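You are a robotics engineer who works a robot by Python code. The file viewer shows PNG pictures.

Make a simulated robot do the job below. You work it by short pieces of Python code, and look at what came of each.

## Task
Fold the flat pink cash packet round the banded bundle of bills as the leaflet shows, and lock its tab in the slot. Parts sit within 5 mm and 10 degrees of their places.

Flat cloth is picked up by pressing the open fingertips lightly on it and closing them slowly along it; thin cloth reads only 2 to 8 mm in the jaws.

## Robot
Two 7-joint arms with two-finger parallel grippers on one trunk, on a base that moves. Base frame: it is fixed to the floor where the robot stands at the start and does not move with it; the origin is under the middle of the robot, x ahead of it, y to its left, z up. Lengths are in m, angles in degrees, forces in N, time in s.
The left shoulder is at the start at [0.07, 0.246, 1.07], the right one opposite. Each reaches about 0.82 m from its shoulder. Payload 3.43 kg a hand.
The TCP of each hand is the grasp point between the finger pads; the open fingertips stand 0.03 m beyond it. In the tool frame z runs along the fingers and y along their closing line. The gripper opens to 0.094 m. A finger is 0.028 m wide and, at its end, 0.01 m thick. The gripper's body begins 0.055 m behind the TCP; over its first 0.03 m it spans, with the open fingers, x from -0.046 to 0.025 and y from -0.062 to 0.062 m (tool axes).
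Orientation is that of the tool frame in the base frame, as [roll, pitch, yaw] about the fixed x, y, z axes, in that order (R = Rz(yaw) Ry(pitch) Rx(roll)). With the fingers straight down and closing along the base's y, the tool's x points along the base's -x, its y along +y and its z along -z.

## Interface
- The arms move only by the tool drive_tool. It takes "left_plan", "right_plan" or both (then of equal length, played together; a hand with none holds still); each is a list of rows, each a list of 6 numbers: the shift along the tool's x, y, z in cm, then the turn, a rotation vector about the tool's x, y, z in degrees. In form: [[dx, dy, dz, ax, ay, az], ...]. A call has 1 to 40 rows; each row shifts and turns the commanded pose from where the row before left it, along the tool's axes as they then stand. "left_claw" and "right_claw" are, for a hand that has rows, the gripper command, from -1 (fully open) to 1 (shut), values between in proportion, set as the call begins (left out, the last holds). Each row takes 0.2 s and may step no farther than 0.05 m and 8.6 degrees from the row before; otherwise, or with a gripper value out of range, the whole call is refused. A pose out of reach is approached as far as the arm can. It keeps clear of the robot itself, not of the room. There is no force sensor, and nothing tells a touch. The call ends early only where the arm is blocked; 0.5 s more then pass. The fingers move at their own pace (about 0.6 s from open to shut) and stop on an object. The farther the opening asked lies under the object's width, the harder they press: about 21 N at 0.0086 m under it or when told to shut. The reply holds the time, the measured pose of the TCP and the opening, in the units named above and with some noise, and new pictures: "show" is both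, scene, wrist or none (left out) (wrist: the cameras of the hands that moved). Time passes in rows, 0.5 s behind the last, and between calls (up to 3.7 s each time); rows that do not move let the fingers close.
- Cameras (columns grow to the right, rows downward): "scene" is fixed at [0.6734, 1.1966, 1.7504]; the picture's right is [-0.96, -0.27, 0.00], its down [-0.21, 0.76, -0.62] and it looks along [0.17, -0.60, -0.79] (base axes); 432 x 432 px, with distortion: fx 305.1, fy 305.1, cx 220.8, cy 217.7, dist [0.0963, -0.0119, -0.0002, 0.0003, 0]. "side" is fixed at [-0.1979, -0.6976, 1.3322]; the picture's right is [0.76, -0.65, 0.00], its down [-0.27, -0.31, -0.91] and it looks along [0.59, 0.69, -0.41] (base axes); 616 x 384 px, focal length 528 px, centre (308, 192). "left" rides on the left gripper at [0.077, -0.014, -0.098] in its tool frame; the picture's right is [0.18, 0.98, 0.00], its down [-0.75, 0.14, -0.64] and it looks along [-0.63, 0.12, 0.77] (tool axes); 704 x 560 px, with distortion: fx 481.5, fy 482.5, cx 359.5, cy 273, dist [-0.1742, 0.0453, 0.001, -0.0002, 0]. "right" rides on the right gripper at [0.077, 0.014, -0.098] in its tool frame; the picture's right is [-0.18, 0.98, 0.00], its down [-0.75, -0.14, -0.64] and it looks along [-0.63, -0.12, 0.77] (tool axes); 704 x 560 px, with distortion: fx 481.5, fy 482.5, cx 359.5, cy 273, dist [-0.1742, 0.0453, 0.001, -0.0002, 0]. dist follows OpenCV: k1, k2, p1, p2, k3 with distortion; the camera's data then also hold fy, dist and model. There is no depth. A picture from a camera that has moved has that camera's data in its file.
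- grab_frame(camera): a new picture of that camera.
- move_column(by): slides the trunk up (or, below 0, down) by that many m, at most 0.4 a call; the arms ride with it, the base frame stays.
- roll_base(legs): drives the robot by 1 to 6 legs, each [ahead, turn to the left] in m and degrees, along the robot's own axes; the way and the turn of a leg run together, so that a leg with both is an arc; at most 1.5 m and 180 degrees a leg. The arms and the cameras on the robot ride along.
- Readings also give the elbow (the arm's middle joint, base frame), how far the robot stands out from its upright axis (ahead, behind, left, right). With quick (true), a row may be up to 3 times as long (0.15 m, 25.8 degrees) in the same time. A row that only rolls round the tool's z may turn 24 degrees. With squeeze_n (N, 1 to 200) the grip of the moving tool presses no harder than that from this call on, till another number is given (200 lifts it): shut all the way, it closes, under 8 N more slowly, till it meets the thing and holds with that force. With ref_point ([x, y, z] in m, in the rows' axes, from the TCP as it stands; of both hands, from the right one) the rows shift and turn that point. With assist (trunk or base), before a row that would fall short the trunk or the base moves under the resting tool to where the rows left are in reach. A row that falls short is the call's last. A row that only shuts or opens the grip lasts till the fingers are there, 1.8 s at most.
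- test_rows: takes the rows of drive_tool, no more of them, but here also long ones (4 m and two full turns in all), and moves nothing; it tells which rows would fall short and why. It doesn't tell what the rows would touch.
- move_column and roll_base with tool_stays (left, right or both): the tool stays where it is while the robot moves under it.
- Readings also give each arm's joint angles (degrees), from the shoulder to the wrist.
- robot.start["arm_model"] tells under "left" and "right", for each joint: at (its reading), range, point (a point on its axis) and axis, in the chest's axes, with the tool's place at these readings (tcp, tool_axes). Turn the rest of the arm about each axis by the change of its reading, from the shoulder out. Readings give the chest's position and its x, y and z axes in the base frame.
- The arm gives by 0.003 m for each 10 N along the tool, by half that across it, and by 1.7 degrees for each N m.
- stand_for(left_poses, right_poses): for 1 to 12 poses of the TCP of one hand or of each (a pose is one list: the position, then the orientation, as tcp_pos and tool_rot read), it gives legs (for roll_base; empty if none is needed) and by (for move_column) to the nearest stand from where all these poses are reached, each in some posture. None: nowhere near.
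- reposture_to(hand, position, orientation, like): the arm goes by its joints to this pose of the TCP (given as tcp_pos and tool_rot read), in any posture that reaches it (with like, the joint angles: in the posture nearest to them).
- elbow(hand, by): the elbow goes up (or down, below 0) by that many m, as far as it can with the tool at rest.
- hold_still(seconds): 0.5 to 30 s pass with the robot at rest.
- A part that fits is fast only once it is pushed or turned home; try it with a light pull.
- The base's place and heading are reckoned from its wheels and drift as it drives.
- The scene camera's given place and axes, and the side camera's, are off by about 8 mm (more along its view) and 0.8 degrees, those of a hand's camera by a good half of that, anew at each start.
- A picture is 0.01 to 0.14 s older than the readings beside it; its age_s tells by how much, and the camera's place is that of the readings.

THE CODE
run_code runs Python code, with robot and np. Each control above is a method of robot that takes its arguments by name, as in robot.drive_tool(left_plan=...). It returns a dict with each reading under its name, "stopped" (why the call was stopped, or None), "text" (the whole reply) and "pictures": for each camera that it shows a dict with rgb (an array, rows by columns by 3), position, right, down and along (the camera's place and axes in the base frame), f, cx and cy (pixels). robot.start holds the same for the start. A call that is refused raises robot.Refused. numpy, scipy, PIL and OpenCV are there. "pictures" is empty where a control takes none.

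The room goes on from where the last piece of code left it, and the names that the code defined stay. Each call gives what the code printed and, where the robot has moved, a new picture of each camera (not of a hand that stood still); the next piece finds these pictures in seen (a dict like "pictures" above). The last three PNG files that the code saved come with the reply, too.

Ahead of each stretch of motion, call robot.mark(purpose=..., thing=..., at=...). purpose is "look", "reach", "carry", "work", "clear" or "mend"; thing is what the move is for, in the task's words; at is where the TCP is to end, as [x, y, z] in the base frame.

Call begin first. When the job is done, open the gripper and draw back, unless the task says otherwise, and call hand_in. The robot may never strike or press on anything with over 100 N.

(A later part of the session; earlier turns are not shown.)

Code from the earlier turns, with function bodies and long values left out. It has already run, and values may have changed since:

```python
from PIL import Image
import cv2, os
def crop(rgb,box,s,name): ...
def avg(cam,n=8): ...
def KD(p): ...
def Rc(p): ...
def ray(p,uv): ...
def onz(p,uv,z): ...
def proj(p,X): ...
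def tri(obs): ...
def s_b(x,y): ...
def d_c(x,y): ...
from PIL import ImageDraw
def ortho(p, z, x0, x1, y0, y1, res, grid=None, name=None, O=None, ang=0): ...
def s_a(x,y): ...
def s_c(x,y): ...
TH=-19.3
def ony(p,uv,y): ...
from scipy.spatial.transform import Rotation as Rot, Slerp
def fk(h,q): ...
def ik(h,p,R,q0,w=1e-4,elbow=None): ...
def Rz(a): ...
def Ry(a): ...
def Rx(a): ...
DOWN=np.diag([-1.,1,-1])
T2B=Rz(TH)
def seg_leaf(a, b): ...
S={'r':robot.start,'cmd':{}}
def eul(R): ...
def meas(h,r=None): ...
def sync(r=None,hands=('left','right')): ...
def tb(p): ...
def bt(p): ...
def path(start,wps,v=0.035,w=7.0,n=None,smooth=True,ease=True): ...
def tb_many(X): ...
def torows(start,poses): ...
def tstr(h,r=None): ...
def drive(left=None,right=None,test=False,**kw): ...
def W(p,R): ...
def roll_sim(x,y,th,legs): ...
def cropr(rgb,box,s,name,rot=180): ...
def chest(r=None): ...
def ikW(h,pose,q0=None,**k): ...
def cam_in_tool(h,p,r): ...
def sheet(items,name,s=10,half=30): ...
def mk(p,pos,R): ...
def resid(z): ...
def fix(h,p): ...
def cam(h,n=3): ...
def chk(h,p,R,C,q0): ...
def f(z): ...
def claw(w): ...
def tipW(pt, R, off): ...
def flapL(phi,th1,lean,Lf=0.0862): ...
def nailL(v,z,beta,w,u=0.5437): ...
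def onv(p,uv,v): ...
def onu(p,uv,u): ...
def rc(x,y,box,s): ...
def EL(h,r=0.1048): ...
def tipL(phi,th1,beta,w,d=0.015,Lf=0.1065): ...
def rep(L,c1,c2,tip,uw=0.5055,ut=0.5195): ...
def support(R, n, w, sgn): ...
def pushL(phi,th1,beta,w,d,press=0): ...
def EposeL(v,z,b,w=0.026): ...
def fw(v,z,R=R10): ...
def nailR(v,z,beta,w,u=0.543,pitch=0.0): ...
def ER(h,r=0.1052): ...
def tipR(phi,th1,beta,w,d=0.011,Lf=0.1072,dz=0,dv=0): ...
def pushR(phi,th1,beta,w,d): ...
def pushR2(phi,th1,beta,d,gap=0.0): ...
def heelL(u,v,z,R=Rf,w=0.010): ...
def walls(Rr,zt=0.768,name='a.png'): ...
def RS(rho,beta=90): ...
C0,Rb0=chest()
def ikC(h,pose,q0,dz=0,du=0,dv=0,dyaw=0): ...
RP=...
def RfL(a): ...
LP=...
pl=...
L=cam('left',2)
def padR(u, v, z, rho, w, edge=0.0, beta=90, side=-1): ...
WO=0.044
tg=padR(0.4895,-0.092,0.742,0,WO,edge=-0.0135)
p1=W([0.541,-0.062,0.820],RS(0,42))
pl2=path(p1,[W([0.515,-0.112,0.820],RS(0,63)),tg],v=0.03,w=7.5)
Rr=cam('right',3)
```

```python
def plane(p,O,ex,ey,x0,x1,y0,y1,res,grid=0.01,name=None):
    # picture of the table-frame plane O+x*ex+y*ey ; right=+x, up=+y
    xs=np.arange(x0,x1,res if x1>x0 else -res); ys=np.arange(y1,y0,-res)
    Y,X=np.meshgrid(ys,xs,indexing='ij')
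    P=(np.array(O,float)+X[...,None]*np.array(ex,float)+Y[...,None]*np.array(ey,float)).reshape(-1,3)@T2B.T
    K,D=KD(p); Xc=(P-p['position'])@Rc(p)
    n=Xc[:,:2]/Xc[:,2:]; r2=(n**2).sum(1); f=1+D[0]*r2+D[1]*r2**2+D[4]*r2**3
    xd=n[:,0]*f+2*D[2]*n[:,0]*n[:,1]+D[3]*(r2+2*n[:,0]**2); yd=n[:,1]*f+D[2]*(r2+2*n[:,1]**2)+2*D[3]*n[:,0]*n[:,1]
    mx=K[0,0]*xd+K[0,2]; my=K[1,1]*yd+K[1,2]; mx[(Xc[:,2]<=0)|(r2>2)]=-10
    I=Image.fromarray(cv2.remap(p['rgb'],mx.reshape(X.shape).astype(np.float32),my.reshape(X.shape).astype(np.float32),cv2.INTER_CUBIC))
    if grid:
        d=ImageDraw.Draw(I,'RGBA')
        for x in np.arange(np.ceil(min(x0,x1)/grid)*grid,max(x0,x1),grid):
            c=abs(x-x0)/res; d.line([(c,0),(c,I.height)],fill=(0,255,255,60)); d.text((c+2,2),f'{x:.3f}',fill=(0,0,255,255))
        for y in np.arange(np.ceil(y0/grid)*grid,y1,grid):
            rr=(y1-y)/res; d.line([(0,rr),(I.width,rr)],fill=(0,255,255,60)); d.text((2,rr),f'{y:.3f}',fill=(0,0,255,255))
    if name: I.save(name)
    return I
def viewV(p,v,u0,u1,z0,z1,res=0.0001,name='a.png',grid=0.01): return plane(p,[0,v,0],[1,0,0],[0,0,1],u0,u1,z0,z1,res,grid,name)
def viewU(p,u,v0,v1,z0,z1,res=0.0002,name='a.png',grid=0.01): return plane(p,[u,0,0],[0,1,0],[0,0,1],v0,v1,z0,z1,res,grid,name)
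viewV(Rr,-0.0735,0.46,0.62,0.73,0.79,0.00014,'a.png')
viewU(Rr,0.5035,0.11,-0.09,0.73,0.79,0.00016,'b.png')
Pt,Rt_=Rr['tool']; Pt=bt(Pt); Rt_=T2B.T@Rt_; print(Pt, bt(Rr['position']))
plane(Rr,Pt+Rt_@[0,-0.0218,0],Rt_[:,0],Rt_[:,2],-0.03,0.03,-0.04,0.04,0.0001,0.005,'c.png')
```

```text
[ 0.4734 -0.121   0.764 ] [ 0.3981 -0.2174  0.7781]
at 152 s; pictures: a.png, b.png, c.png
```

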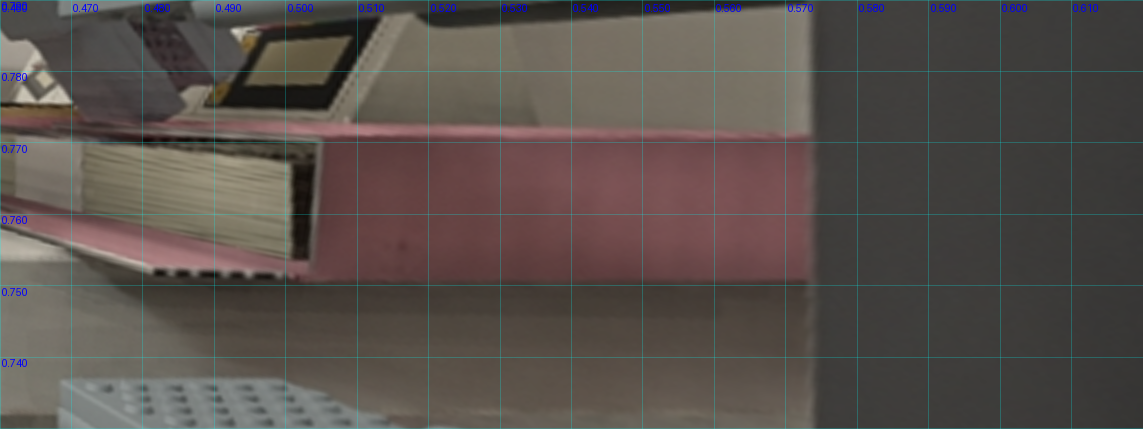

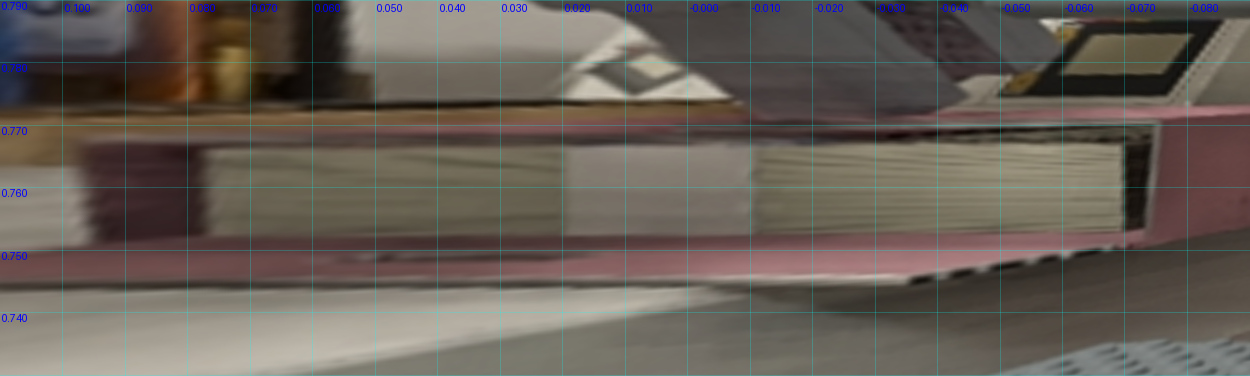

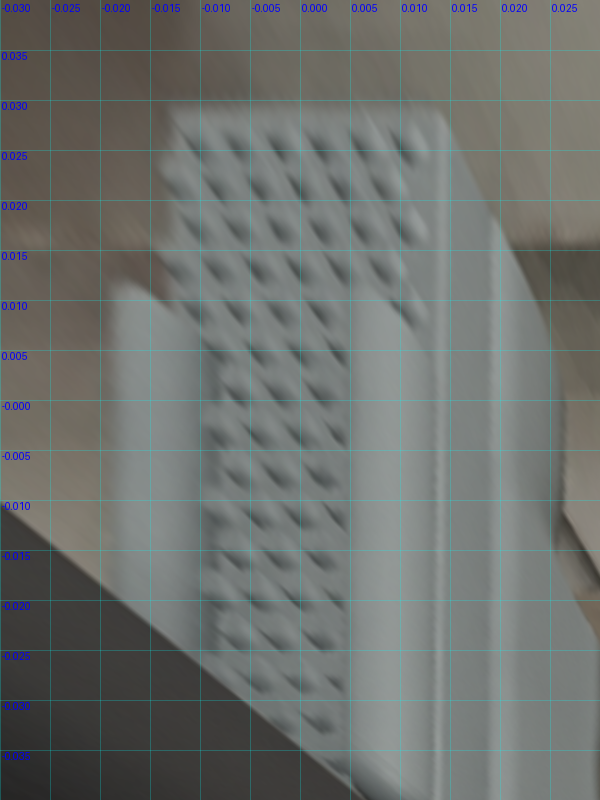

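```python
def resync(h,n=6):
    Ps=[];Rs=[]
    for i in range(n):
        p=cam(h,1); Ps.append(p['tool'][0]); Rs.append(p['tool'][1])
    P=np.mean(Ps,0); R=Rot.from_matrix(Rs).mean().as_matrix()
    print('resync',h,np.round(bt(P-S['cmd'][h][0])*1000,1),'sd',np.round(np.std(Ps,0)*1000,1),np.round(np.degrees(Rot.from_matrix(S['cmd'][h][1].T@R).as_rotvec()),2))
    return P,R
P,R=resync('right'); S['cmd']['right']=(P,S['cmd']['right'][1])
UF=0.5025
def fwR(th,rho,r=0.015,v=-0.058,gap=0.0,w=WO):
    a=np.radians(th); d=np.array([-np.cos(a),np.sin(a)]); n=np.array([-np.sin(a),-np.cos(a)])
    q=np.array([UF,0.7505])+r*d+(0.0005+gap)*n
    return padR(q[0],v,q[1],rho,w,edge=-0.0135)
seq=[padR(0.4875,-0.075,0.7425,0,WO,edge=-0.0135),padR(0.4875,-0.0595,0.744,0,WO,edge=-0.0135),fwR(0,0),fwR(16,-4),fwR(32,-10),fwR(48,-17),fwR(63,-24),fwR(77,-31),fwR(88,-37),fwR(95,-40)]
robot.mark(purpose='work',thing='front wall of the cash packet',at=[float(x) for x in seq[-1][0]])
r=drive(right=seq)
Rr=cam('right',3); L=cam('left',3); print(bt(Rr['tool'][0])-bt(seq[-1][0]))
viewV(Rr,-0.0735,0.46,0.62,0.73,0.79,0.00014,'a.png')
ortho(L,0.7705,0.47,0.62,-0.095,0.125,0.00025,0.01,'b.png',ang=TH)
```

```text
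resync right [-2.6  1.   0. ] sd [0. 0. 0.] [-0.16  0.13 -0.1 ]
right: T[ 0.5081 -0.0906  0.7901] err_mm[ 0.9763 -2.5599 -0.9171] rot_err[-0.2295  0.2     0.1932] w=0.0441 q=[64.0, 58.7, 46.5, 73.4, 51.7, -100.0, 3.5] elbowT[ 0.3743 -0.2909  1.0958]
t 154.8 rows 10 stopped None chest [0.2111, 0.1281, 1.1881]
[ 0.0009 -0.0007 -0.0003]
at 155 s; pictures: scene, right, side, a.png, b.png
```

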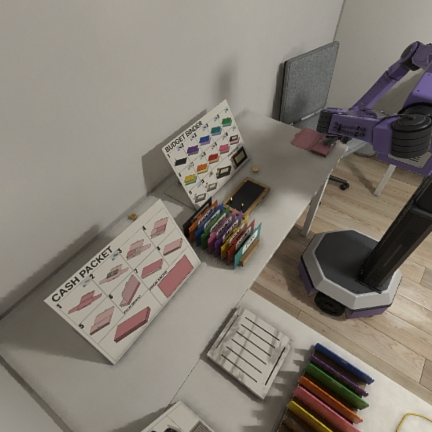

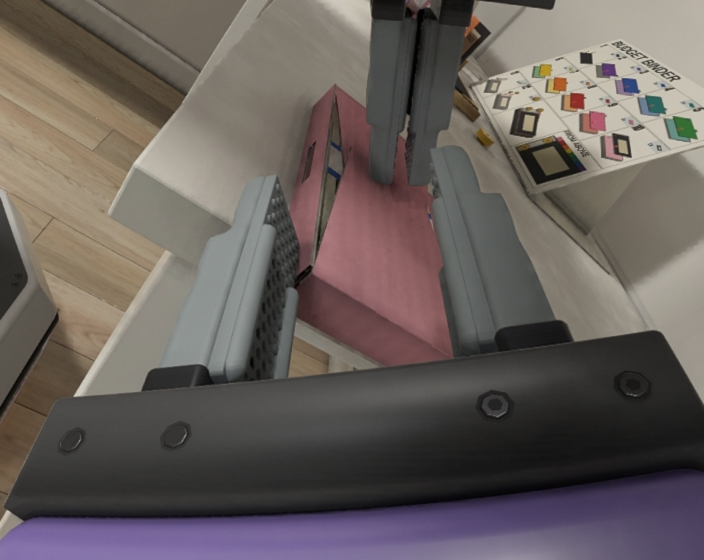

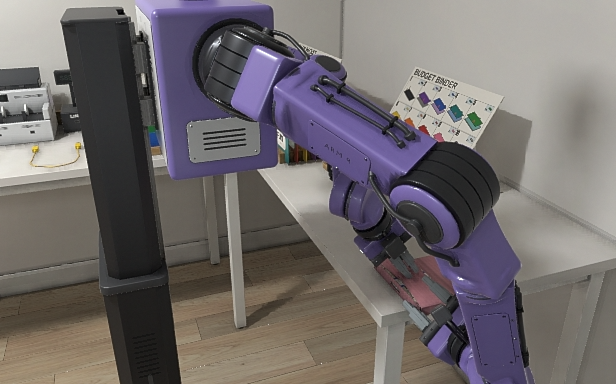

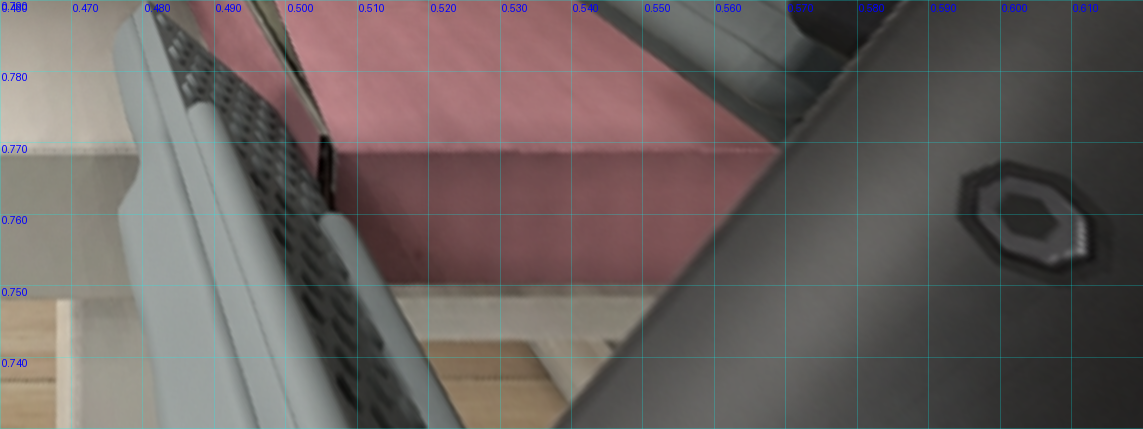

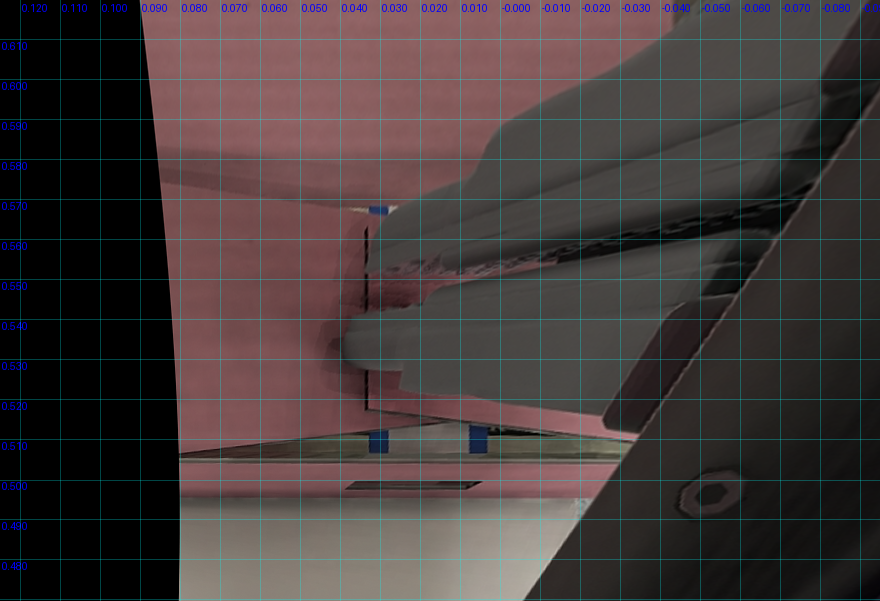

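```python
def RS2(rho,tilt=0): return Rx(-tilt)@RS(rho,90)
def lidE(u,v,z,phj,tilt,w=WO): return tipW([u,v,z],RS2(phj-180,tilt),[0.0135,w/2,0.03])
tg=lidE(0.678,-0.090,0.740,35,15)
robot.mark(purpose='reach',thing='back wall and lid of the cash packet',at=[float(x) for x in tg[0]])
a=padR(0.494,-0.064,0.7645,-42,WO,edge=-0.0135); b=padR(0.492,-0.090,0.765,-50,WO,edge=-0.0135)
pl=[a,b]+path(b,[W([0.56,-0.128,0.785],RS2(-95,6)),tg],v=0.03,w=8.2)
r=drive(right=pl,test=True)
if 'every row' in r['text']:
    r=drive(right=pl)
    Rr=cam('right',3); L=cam('left',3); print(bt(Rr['tool'][0])-bt(tg[0]))
    viewV(Rr,-0.0735,0.47,0.72,0.73,0.79,0.0002,'a.png')
    ortho(L,0.767,0.47,0.62,-0.095,0.125,0.00025,0.01,'b.png',ang=TH)
    ortho(Rr,0.751,0.56,0.73,-0.095,0.125,0.00025,0.01,'c.png',ang=TH)
```

```text
every row is in reach
right: T[ 0.656  -0.119   0.7567] err_mm[ 1.6653 -2.655  -0.9924] rot_err[-0.1073 -0.2794 -0.1759] w=0.0436 q=[57.3, 31.4, 43.1, 21.5, 68.9, -115.5, 132.7] elbowT[ 0.4348 -0.1937  1.0314]
t 158.3 rows 15 stopped None chest [0.2133, 0.1281, 1.1887]
[ 0.0009 -0.0006 -0.0003]
at 158 s; pictures: scene, right, side, a.png, b.png, c.png
```

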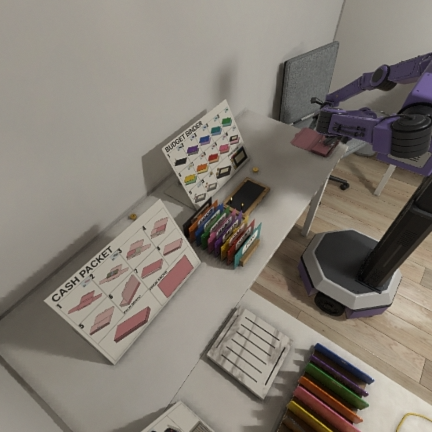

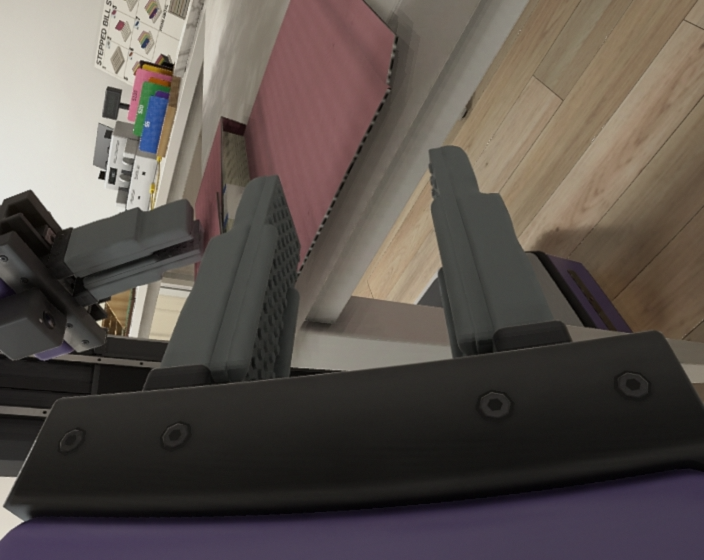

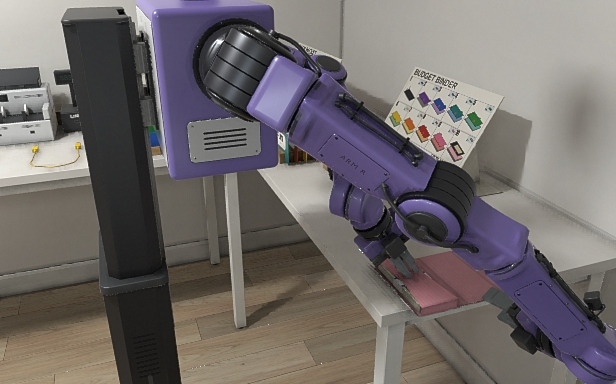

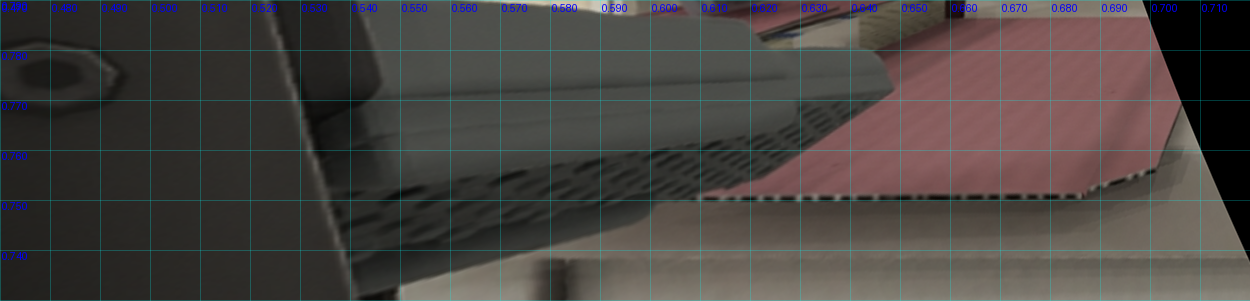

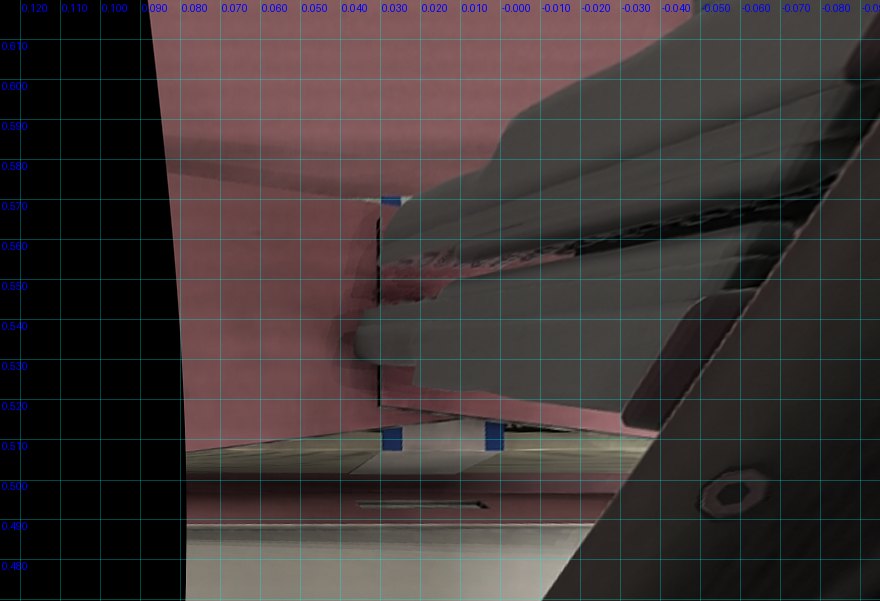

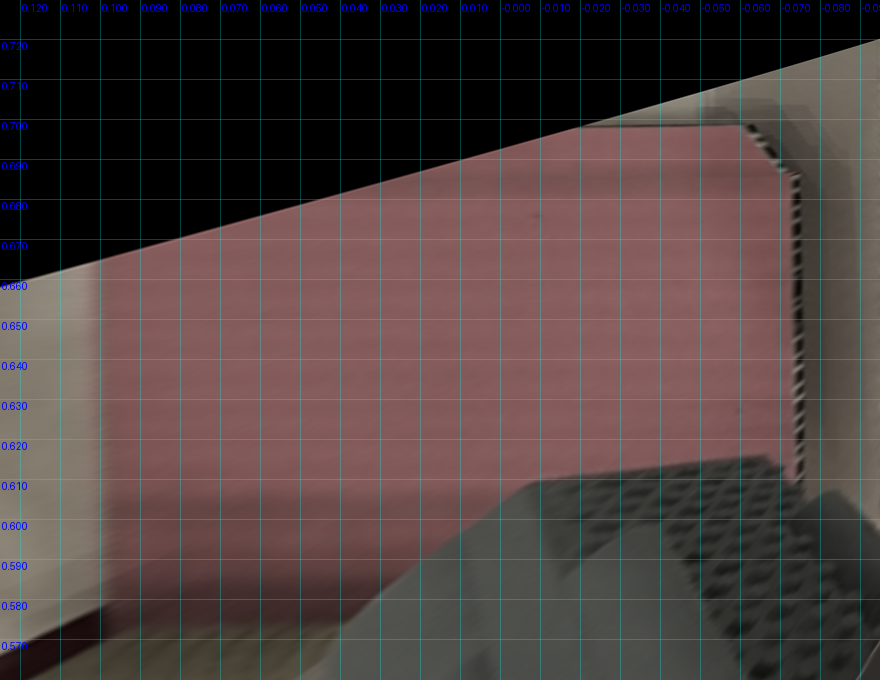

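```python
UB=0.5842; HB=0.021; RP_=0.058; VP=-0.088
def lidP(c1,c2,v=VP,off=0.0,r=RP_):
    a=np.radians(c1); f=np.radians(c1+c2)
    q=np.array([UB,0.7505])+HB*np.array([np.cos(a),np.sin(a)])+r*np.array([np.cos(f),np.sin(f)])+off*np.array([np.sin(f),-np.cos(f)])
    return W([q[0],v,q[1]],RS(c1+c2-180))
s1=[lidE(0.678,-0.074,0.740,35,15),lidE(0.678,-0.0595,0.741,35,15),lidE(0.678,-0.058,0.752,35,13),lidE(0.677,-0.058,0.768,37,9),lidE(0.673,-0.058,0.785,41,4),lidP(45,0)]
s2=[lidP(45,0),lidP(46,0)]+[lidP(c,0) for c in(51,59,67,75,83)]+[lidP(89,2),lidP(90,9),lidP(90,17),lidP(90,23),lidP(90,26)]
drive(right=s1+s2,test=True)
robot.mark(purpose='work',thing='back wall and lid of the cash packet',at=[float(x) for x in s2[-1][0]])
r=drive(right=s1)
Rr=cam('right',2); L=cam('left',2)
viewV(Rr,-0.0735,0.56,0.72,0.73,0.85,0.0002,'a.png')
Image.fromarray(L['rgb']).save('b.png')
```

```text
every row is in reach
right: T[ 0.6423 -0.0912  0.8061] err_mm[ 2.2878 -3.2209 -0.2614] rot_err[ 0.1405 -0.2005 -0.2583] w=0.0437 q=[62.2, 38.7, 48.1, 39.9, 72.0, -118.5, 121.7] elbowT[ 0.4343 -0.2196  1.0607]
t 160.0 rows 6 stopped None chest [0.2134, 0.128, 1.1887]
at 160 s; pictures: scene, right, side, a.png, b.png
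```

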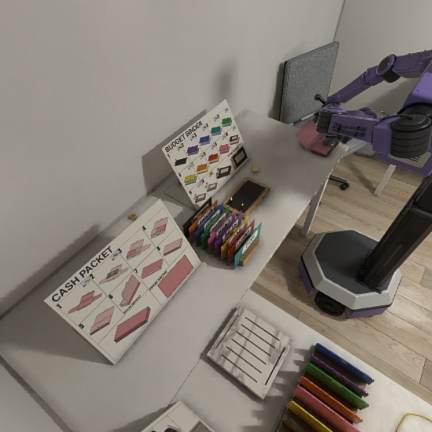

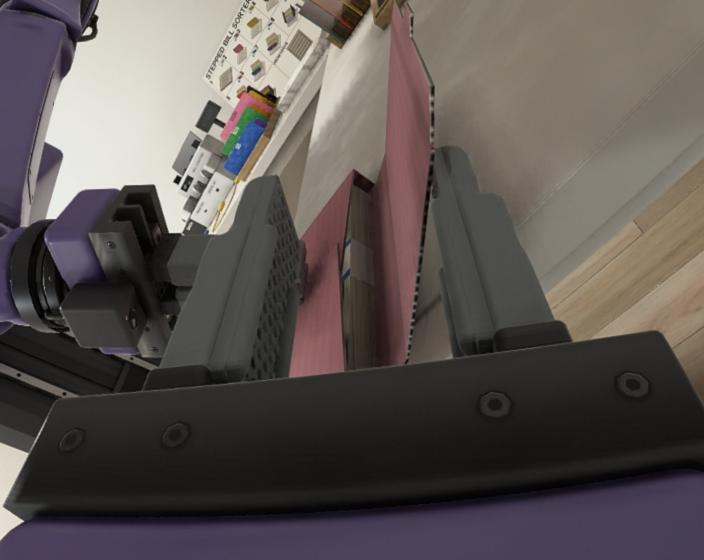

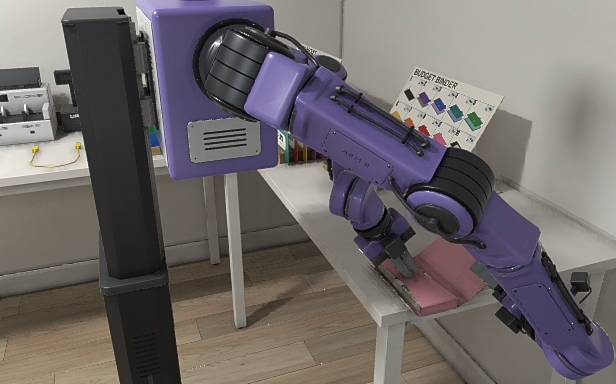

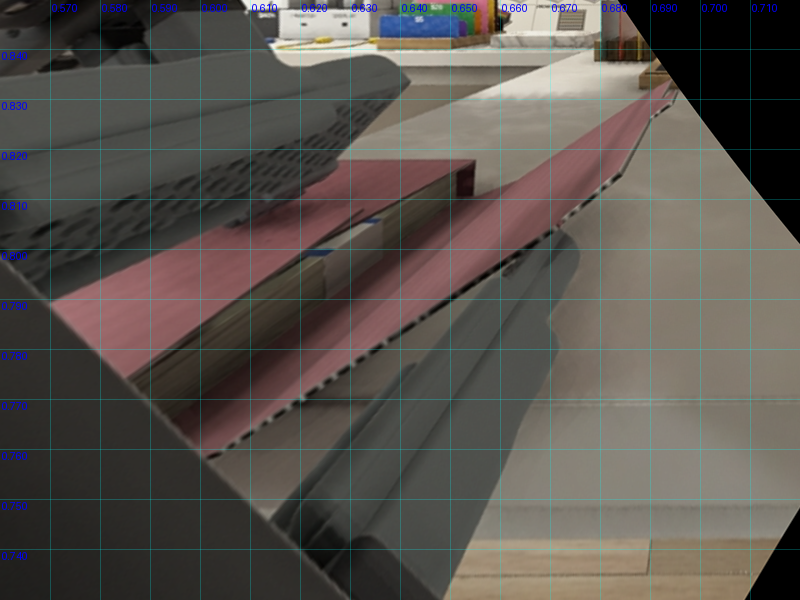

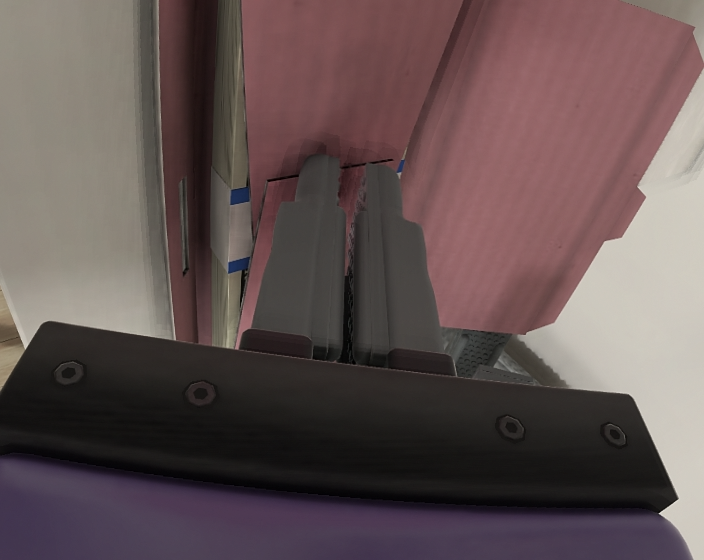

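```python
s2=[lidP(45,0),lidP(45,0),lidP(46,0)]+[lidP(c,0) for c in(51,59,67,75,83)]+[lidP(89,2),lidP(90,9),lidP(90,17),lidP(90,25),lidP(90,32),lidP(90,37),lidP(90,40)]
L0=S['cmd']['left']
sl=[L0]*8+[heelL(0.533,0.024,0.7600+0.003*k,RfL(35+11*k)) for k in(0.2,0.45,0.7,0.9,1.0)]
r=drive(right=s2,left=sl,test=True)
if 'every row' in r['text']:
    r=drive(right=s2,left=sl,right_claw=1)
    Rr=cam('right',3); L=cam('left',3)
    viewV(Rr,-0.0735,0.47,0.62,0.73,0.87,0.0002,'a.png')
    sd=avg('side',4); crop(sd['rgb'],(340,200,500,340),6,'b.png')
```

```text
every row is in reach
left: T[0.5199 0.0231 0.7994] err_mm[-1.2719 -0.8748  5.4895] rot_err[-0.0991 -0.5002  0.2004] w=0.0071 q=[62.4, -17.6, 63.4, 81.2, -122.7, -109.2, 62.4] elbowT[0.4619 0.3239 1.052 ]
right: T[ 0.5485 -0.0923  0.8178] err_mm[ 1.6116 -4.2896  1.8694] rot_err[ 0.2578 -0.0989  0.1938] w=0.0002 q=[68.8, 57.6, 46.6, 71.7, 53.3, -101.7, 19.4] elbowT[ 0.3846 -0.292   1.1074]
t 163.6 rows 15 stopped None chest [0.2146, 0.1275, 1.1894]
at 164 s; pictures: scene, right, left, side, a.png, b.png
```

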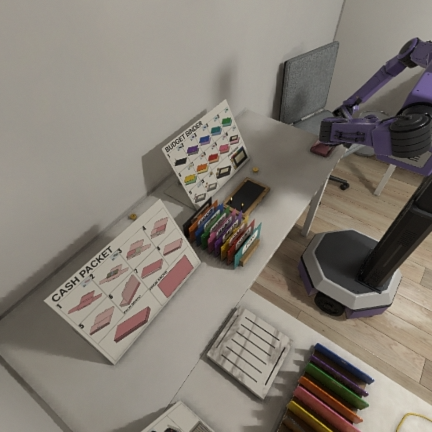

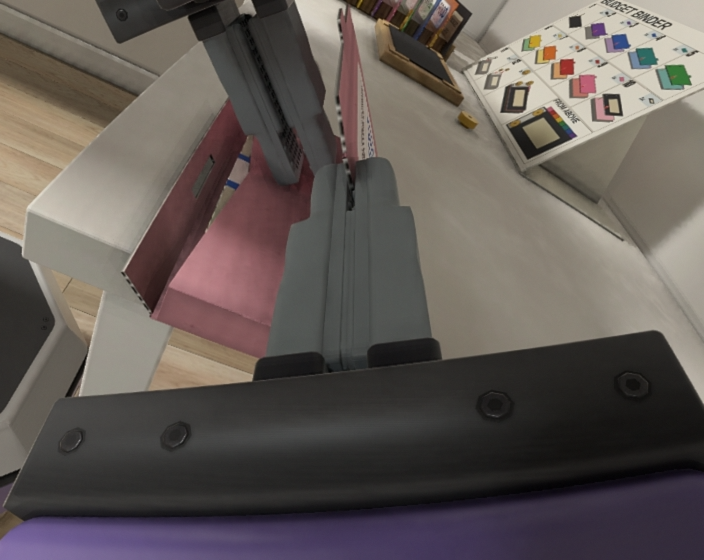

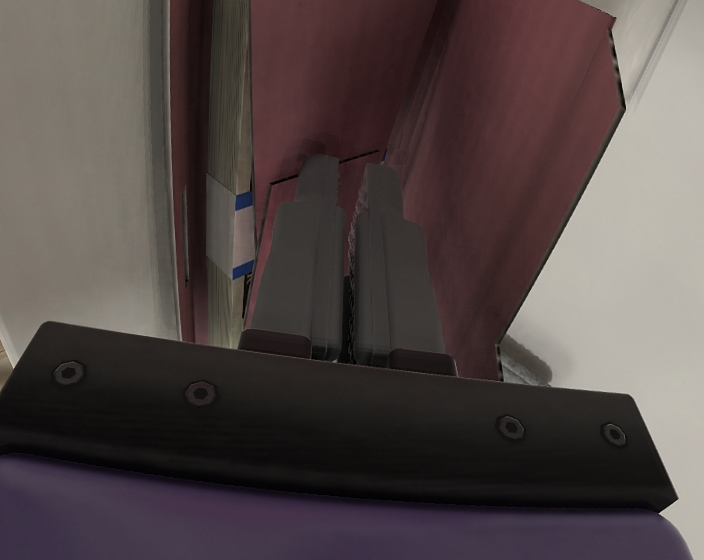

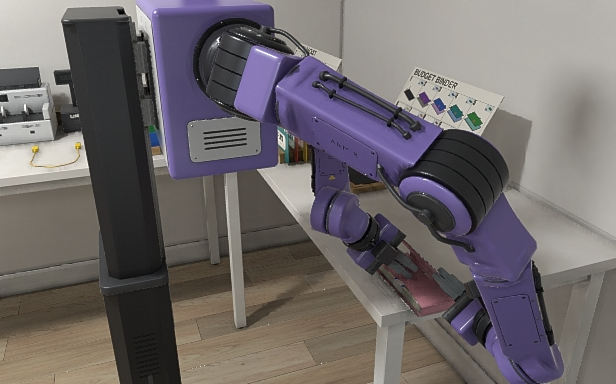

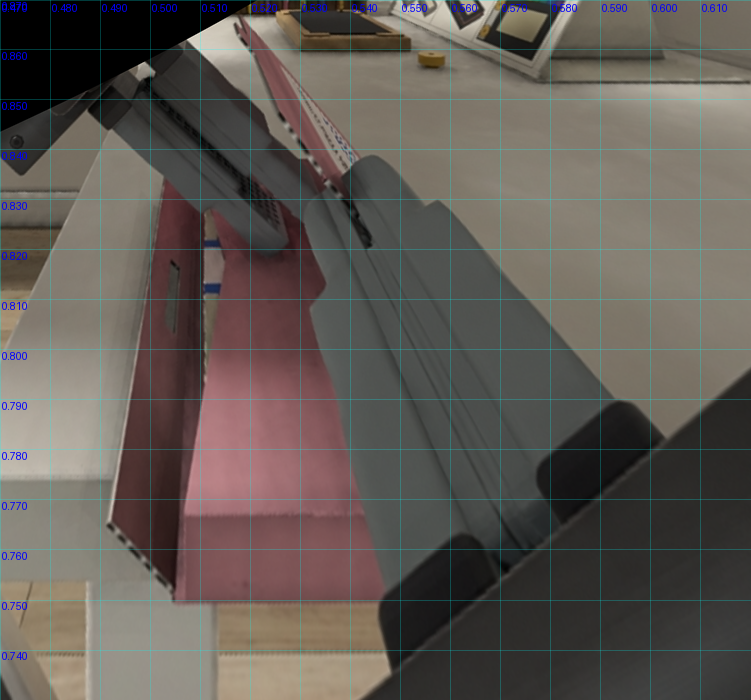

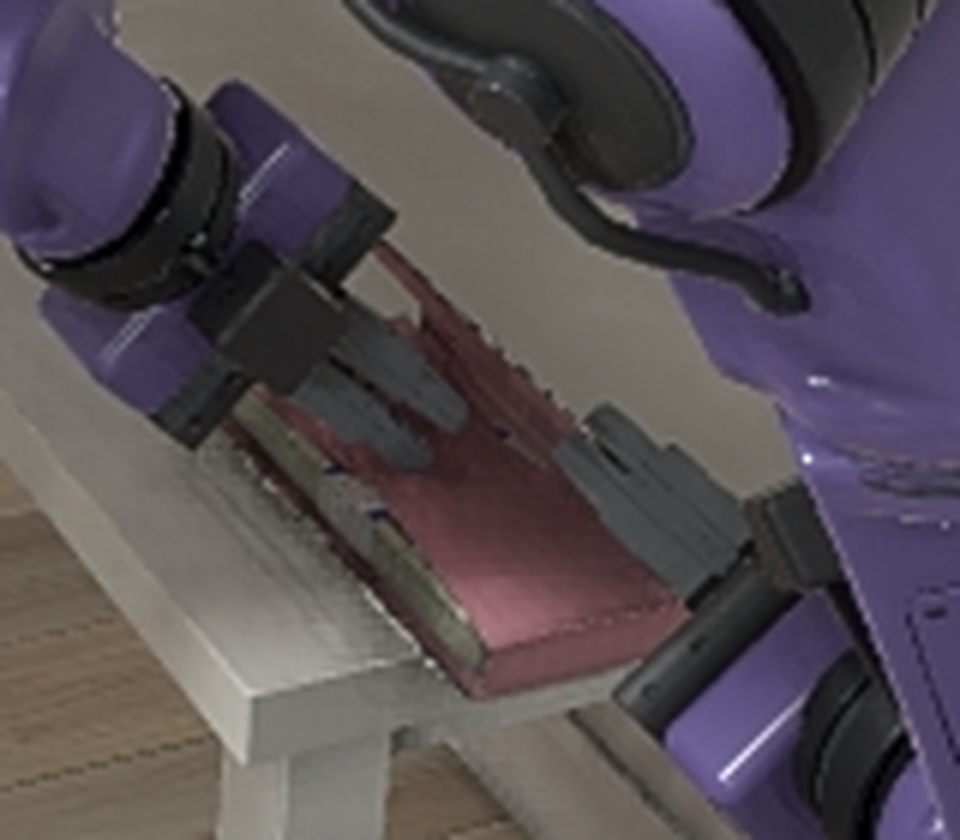

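```python
PH=136.0; WL_=0.006
dl=np.array([np.cos(np.radians(PH)),np.sin(np.radians(PH))]); nl=np.array([-dl[1],dl[0]])
OL=np.array([UB+0.001,0.7505+HB+0.001])+0.081*dl
VT=0.012
def tabL(a,nB,v=None,w=None):
    # left tips at a (mm beyond the lip crease), inner pad at nB (mm to the inner side)
    w=WL_ if w is None else w; q=OL+a/1000*dl+nB/1000*nl
    return tipW([q[0],VT if v is None else v,q[1]],RfL(PH-90),[0,-w/2,0.03])
c=S['cmd']['left']; tip=bt(c[0]+c[1]@[0,-0.003,0.03]); rel=np.array([tip[0],tip[2]])-OL; a0,n0=rel@dl*1000,rel@nl*1000; print(a0,n0)
sl=[tabL(a0+6,n0-4,0.024),tabL(a0+24,n0-6,0.023),tabL(a0+48,n0-6,0.020),tabL(14,n0-7,0.016),tabL(28,n0-12,0.013),tabL(31,3),tabL(30,-9),tabL(28,-13)]
sr=[lidP(90,40)]*3+[lidP(90,41),lidP(90,43),lidP(90,45),lidP(90,46),lidP(90,46)]
r=drive(left=sl,right=sr,test=True)
if 'every row' in r['text']:
    robot.mark(purpose='reach',thing='tab of the cash packet',at=[float(x) for x in sl[-1][0]])
    r=drive(left=sl,right=sr,left_claw=claw(WL_))
    Rr=cam('right',3); L=cam('left',3)
    Image.fromarray(L['rgb']).save('a.png'); Image.fromarray(Rr['rgb']).save('b.png')
    print(bt(L['tool'][0]-S['cmd']['left'][0]),bt(Rr['tool'][0]-S['cmd']['right'][0]))
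```

```text
-50.04971694168294 32.0948950411768
every row is in reach
left: T[0.4971 0.0104 0.8819] err_mm[ 0.7785 -1.6161  1.333 ] rot_err[ 0.2001 -0.0998  0.0998] w=0.0059 q=[65.6, -17.6, 73.1, 91.2, -110.7, -126.8, 67.6] elbowT[0.4697 0.3197 1.0698]
right: T[ 0.5451 -0.0916  0.8133] err_mm[ 2.6253 -3.5823  1.5098] rot_err[ 0.2887 -0.2997 -0.1771] w=0.0003 q=[67.6, 57.8, 47.3, 71.8, 52.9, -101.2, 12.2] elbowT[ 0.3823 -0.2881  1.1051]
t 165.8 rows 8 stopped None chest [0.2142, 0.1256, 1.1886]
[ 0.0008 -0.0012 -0.0009] [ 0.0024 -0.0014  0.0011]
at 166 s; pictures: scene, right, left, side, a.png, b.png
```

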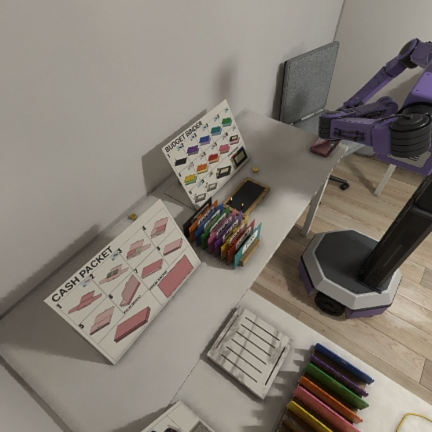

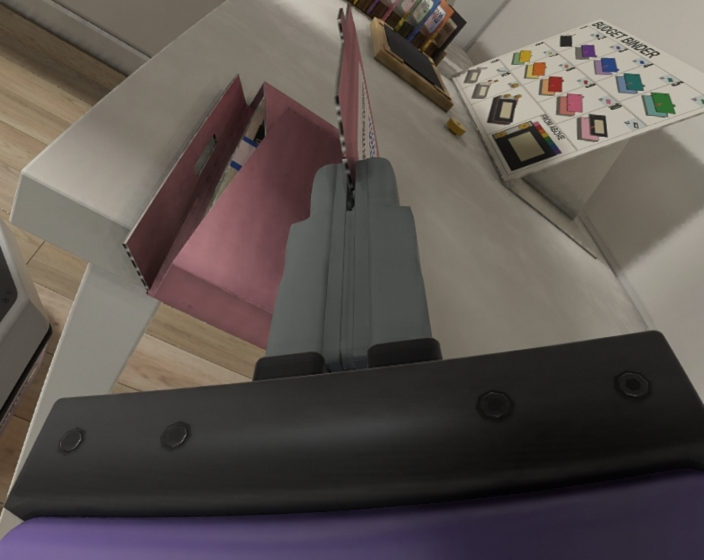

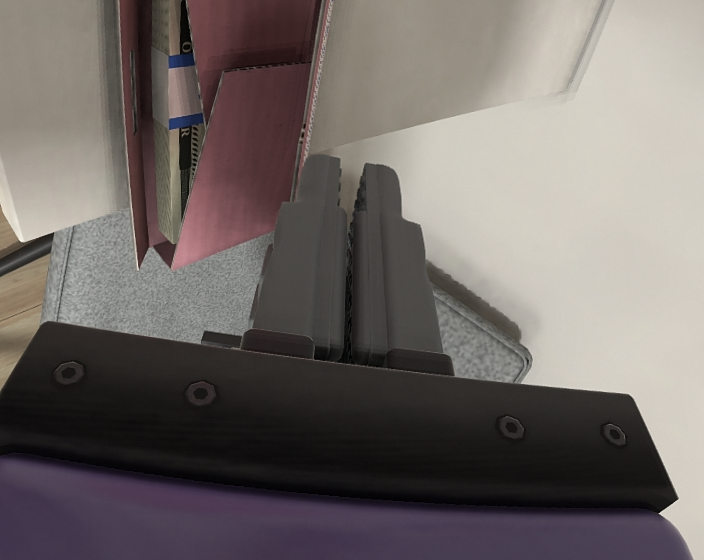

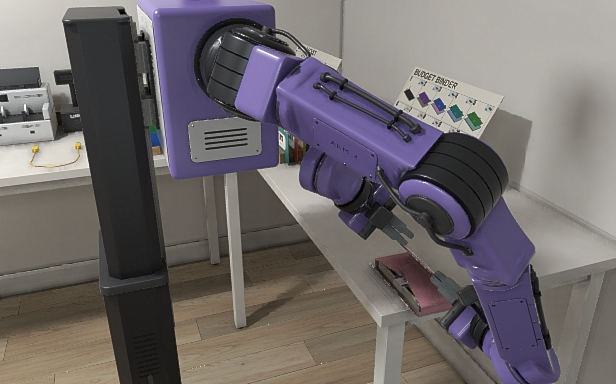

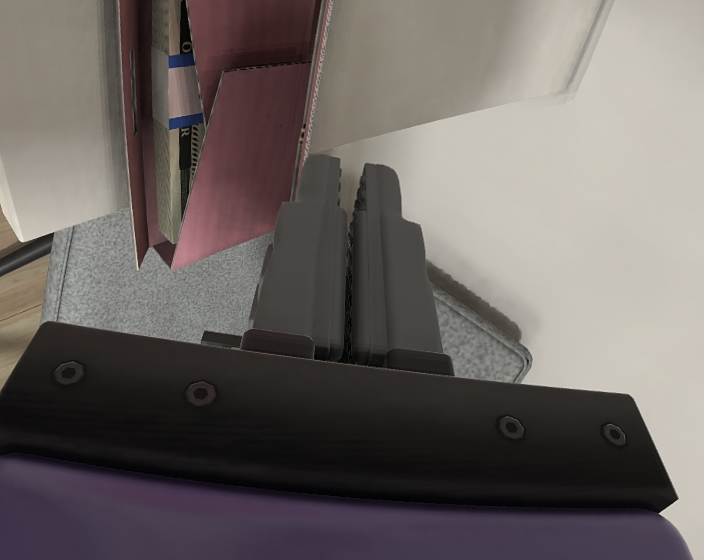

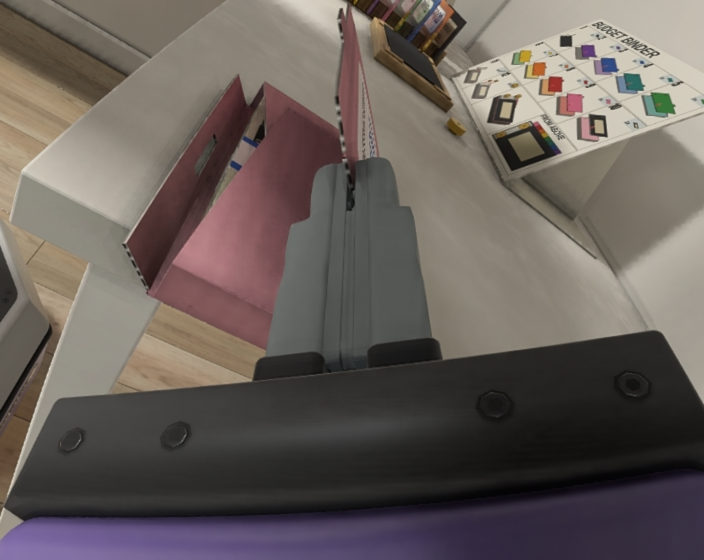

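```python
L=cam('left',8); Rr=cam('right',8)
def P3(a,n,v): q=OL+a/1000*dl+n/1000*nl; return tb([q[0],v,q[1]])
def overlay(p,pts,box,s,name,col=(0,255,0)):
    im=Image.fromarray(p['rgb']).crop(box); im=im.resize((int(im.width*s),int(im.height*s)),Image.LANCZOS); d=ImageDraw.Draw(im)
    for x,y in proj(p,pts):
        X,Y=(x+0.5-box[0])*s,(y+0.5-box[1])*s; d.ellipse([X-2,Y-2,X+2,Y+2],fill=col)
    im.save(name)
pts=[P3(13.5,0,0.026),P3(13.5,0,-0.004),P3(21.5,0,0.022),P3(21.5,0,0.0),P3(0,0,-0.074),P3(13.5,0,-0.063),P3(0,0,0.096),P3(13.5,0,0.085)]
print(proj(L,pts),proj(Rr,pts))
overlay(L,pts,(260,80,400,220),7,'a.png'); overlay(Rr,pts,(290,0,410,120),8,'b.png')
sd=avg('side',6); crop(sd['rgb'],(350,200,490,330),7,'c.png')
```

```text
[[ 302.6557  127.0997]
 [ 292.041   207.1776]
 [ 298.4668  149.7024]
 [ 290.6543  210.0072]
 [ 279.6842  319.1035]
 [ 277.8999  323.8949]
 [ 343.0588 -125.6067]
 [ 333.8939  -81.7901]] [[340.8023  18.3823]
 [338.0146  34.4591]
 [336.6029   0.2412]
 [334.0943   9.9986]
 [338.0709 151.5612]
 [329.2489  85.9853]
 [349.8011  18.5315]
 [344.6286  -3.4592]]
at 166 s; pictures: a.png, b.png, c.png
```

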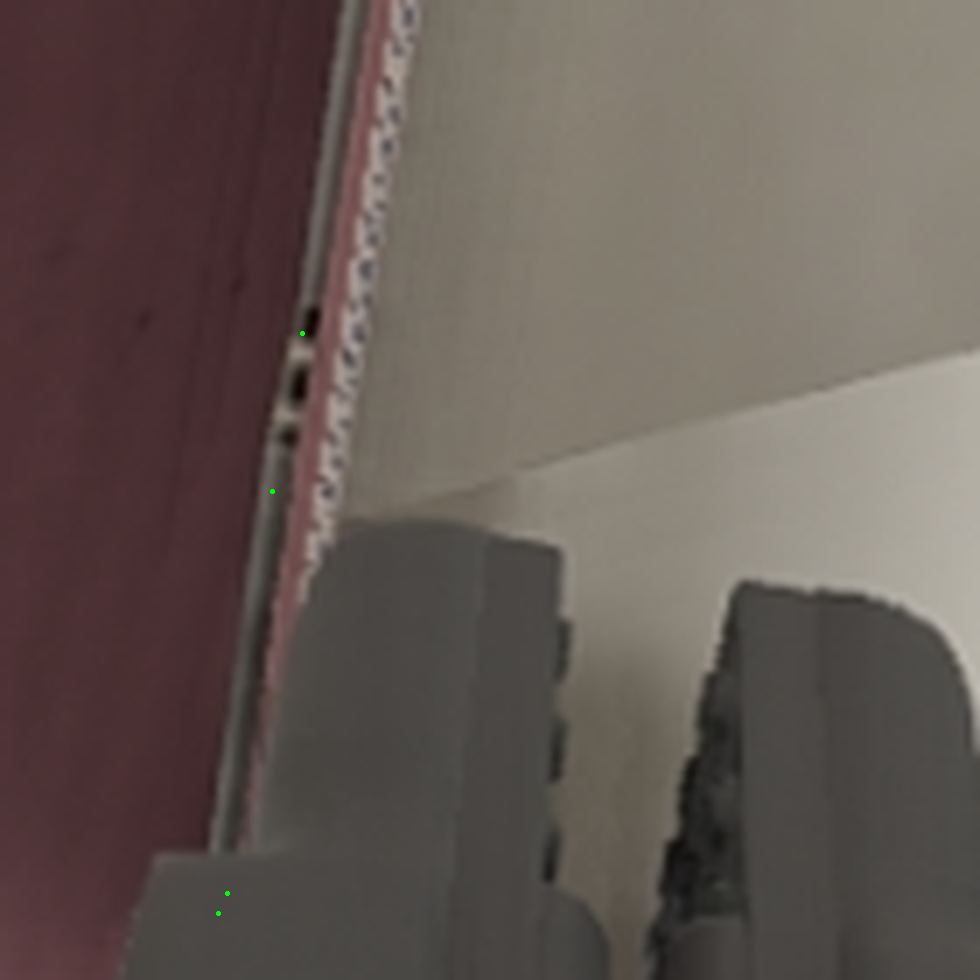

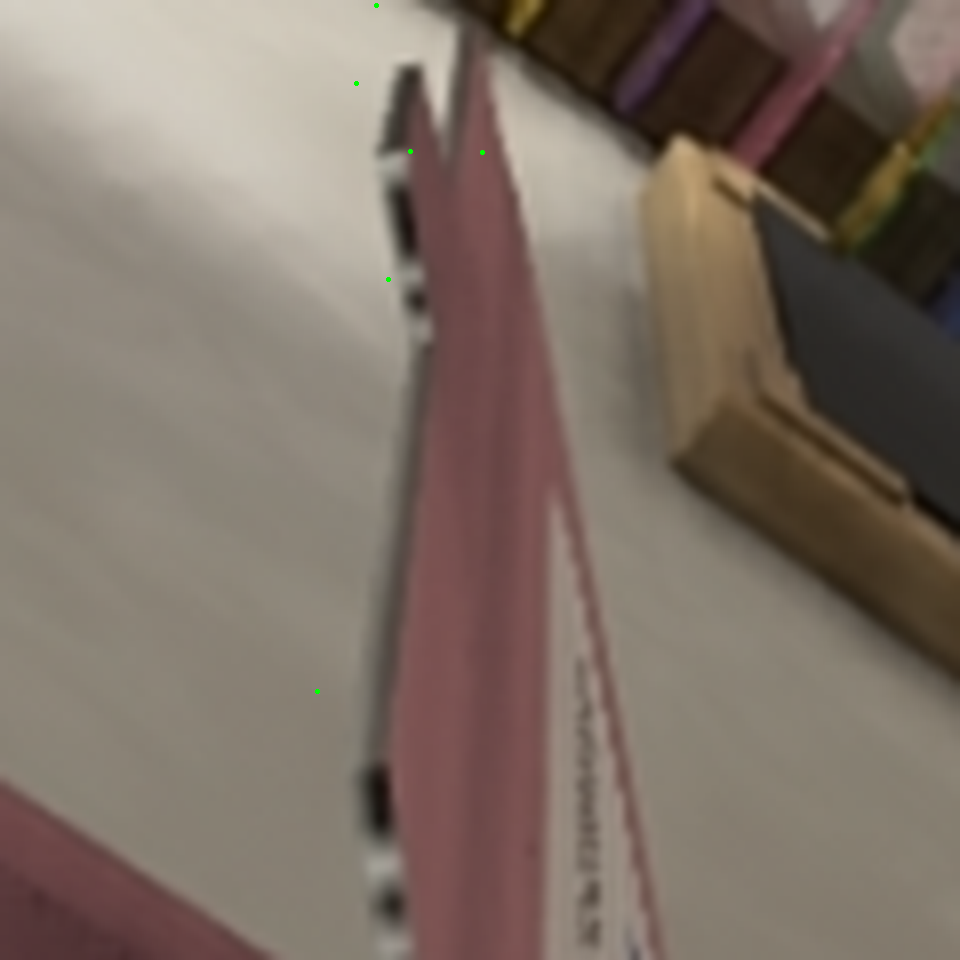

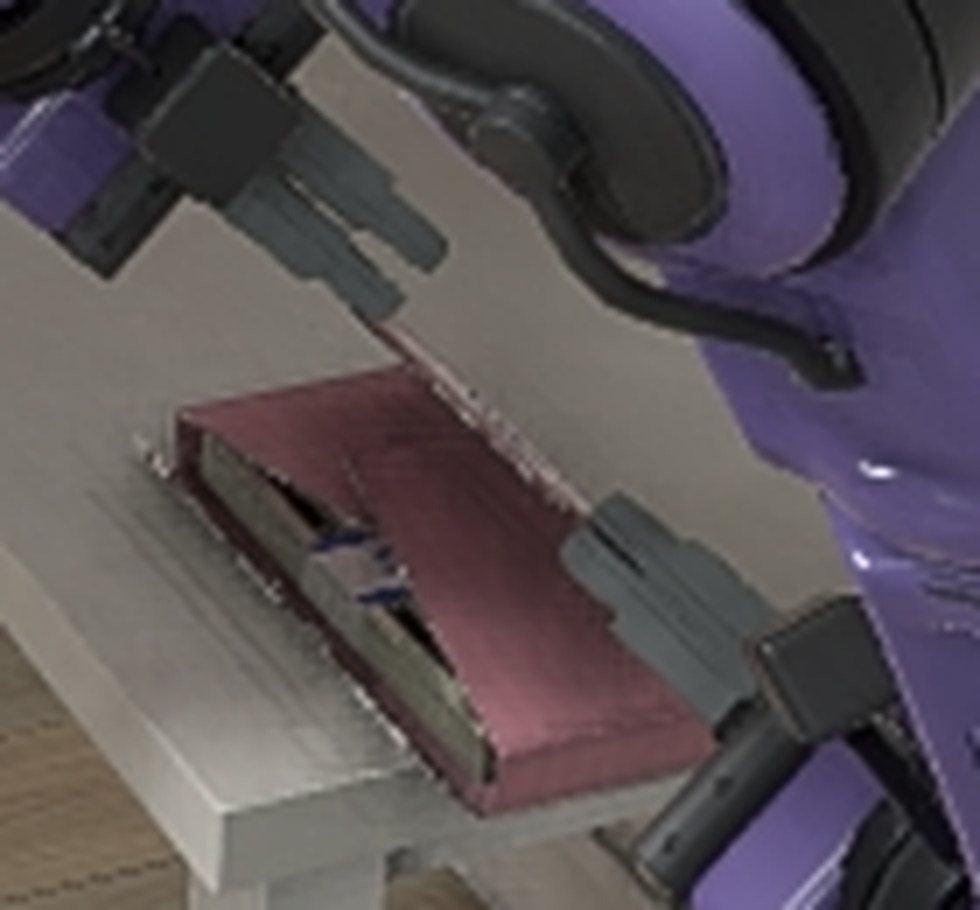

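```python
def anv(X):
    X=np.array(X,float).reshape(-1,3); rel=X[:,[0,2]]-OL
    return np.round(np.c_[rel@dl*1000,rel@nl*1000,X[:,1]*1000],1)
X,res=tri([(L,(300.5,143.5)),(Rr,(340.8,7.8))]); print('tip left',anv(bt(X)),res)
for v in(0.022,0.024,0.026): print(v,'L tip',anv(onv(L,[(300.5,143.5)],v)),'L root',anv(onv(L,[(304.1,123.1)],v+0.004)),'R tipL',anv(onv(Rr,[(340.8,7.8)],v)),'R tipR',anv(onv(Rr,[(338.3,18.6)],v-0.022)),'R rootR',anv(onv(Rr,[(342.5,42.6)],v-0.026)),'lipR',anv(onv(Rr,[(336.5,94.8)],v-0.085)))
Pt,Rt_=L['tool']; print('left pad B tip',anv(bt(Pt+Rt_@[0,-0.003,0.03])))
Pt,Rt_=Rr['tool']; print('right tcp',anv(bt(Pt)))
viewV(Rr,-0.0735,0.47,0.62,0.73,0.87,0.0002,'a.png')
ortho(L,0.765,0.47,0.62,-0.095,0.125,0.00025,0.01,'b.png',ang=TH)
ortho(Rr,0.765,0.47,0.62,-0.095,0.125,0.00025,0.01,'c.png',ang=TH)
```

```text
tip left [[18.2 -0.6 22.6]] [0.0004071418290650808, 0.0004071418290650223]
0.022 L tip [[17.  -0.2 22. ]] L root [[10.2 -0.1 26. ]] R tipL [[18.3 -1.1 22. ]] R tipR [[18.2 -0.9  0. ]] R rootR [[10.3 -1.  -4. ]] lipR [[ 10.9  -1.4 -63. ]]
0.024 L tip [[21.2 -0.3 24. ]] L root [[14.9 -0.3 28. ]] R tipL [[18.  -0.9 24. ]] R tipR [[17.9 -0.7  2. ]] R rootR [[ 9.9 -0.9 -2. ]] lipR [[ 10.2  -1.1 -61. ]]
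0.026 L tip [[25.4 -0.5 26. ]] L root [[19.6 -0.5 30. ]] R tipL [[17.7 -0.8 26. ]] R tipR [[17.5 -0.6  4. ]] R rootR [[ 9.4 -0.7  0. ]] lipR [[  9.5  -0.9 -59. ]]
left pad B tip [[ 26.8 -13.   10.9]]
right tcp [[-24.   -1.1 -89.4]]
at 166 s; pictures: a.png, b.png, c.png
```

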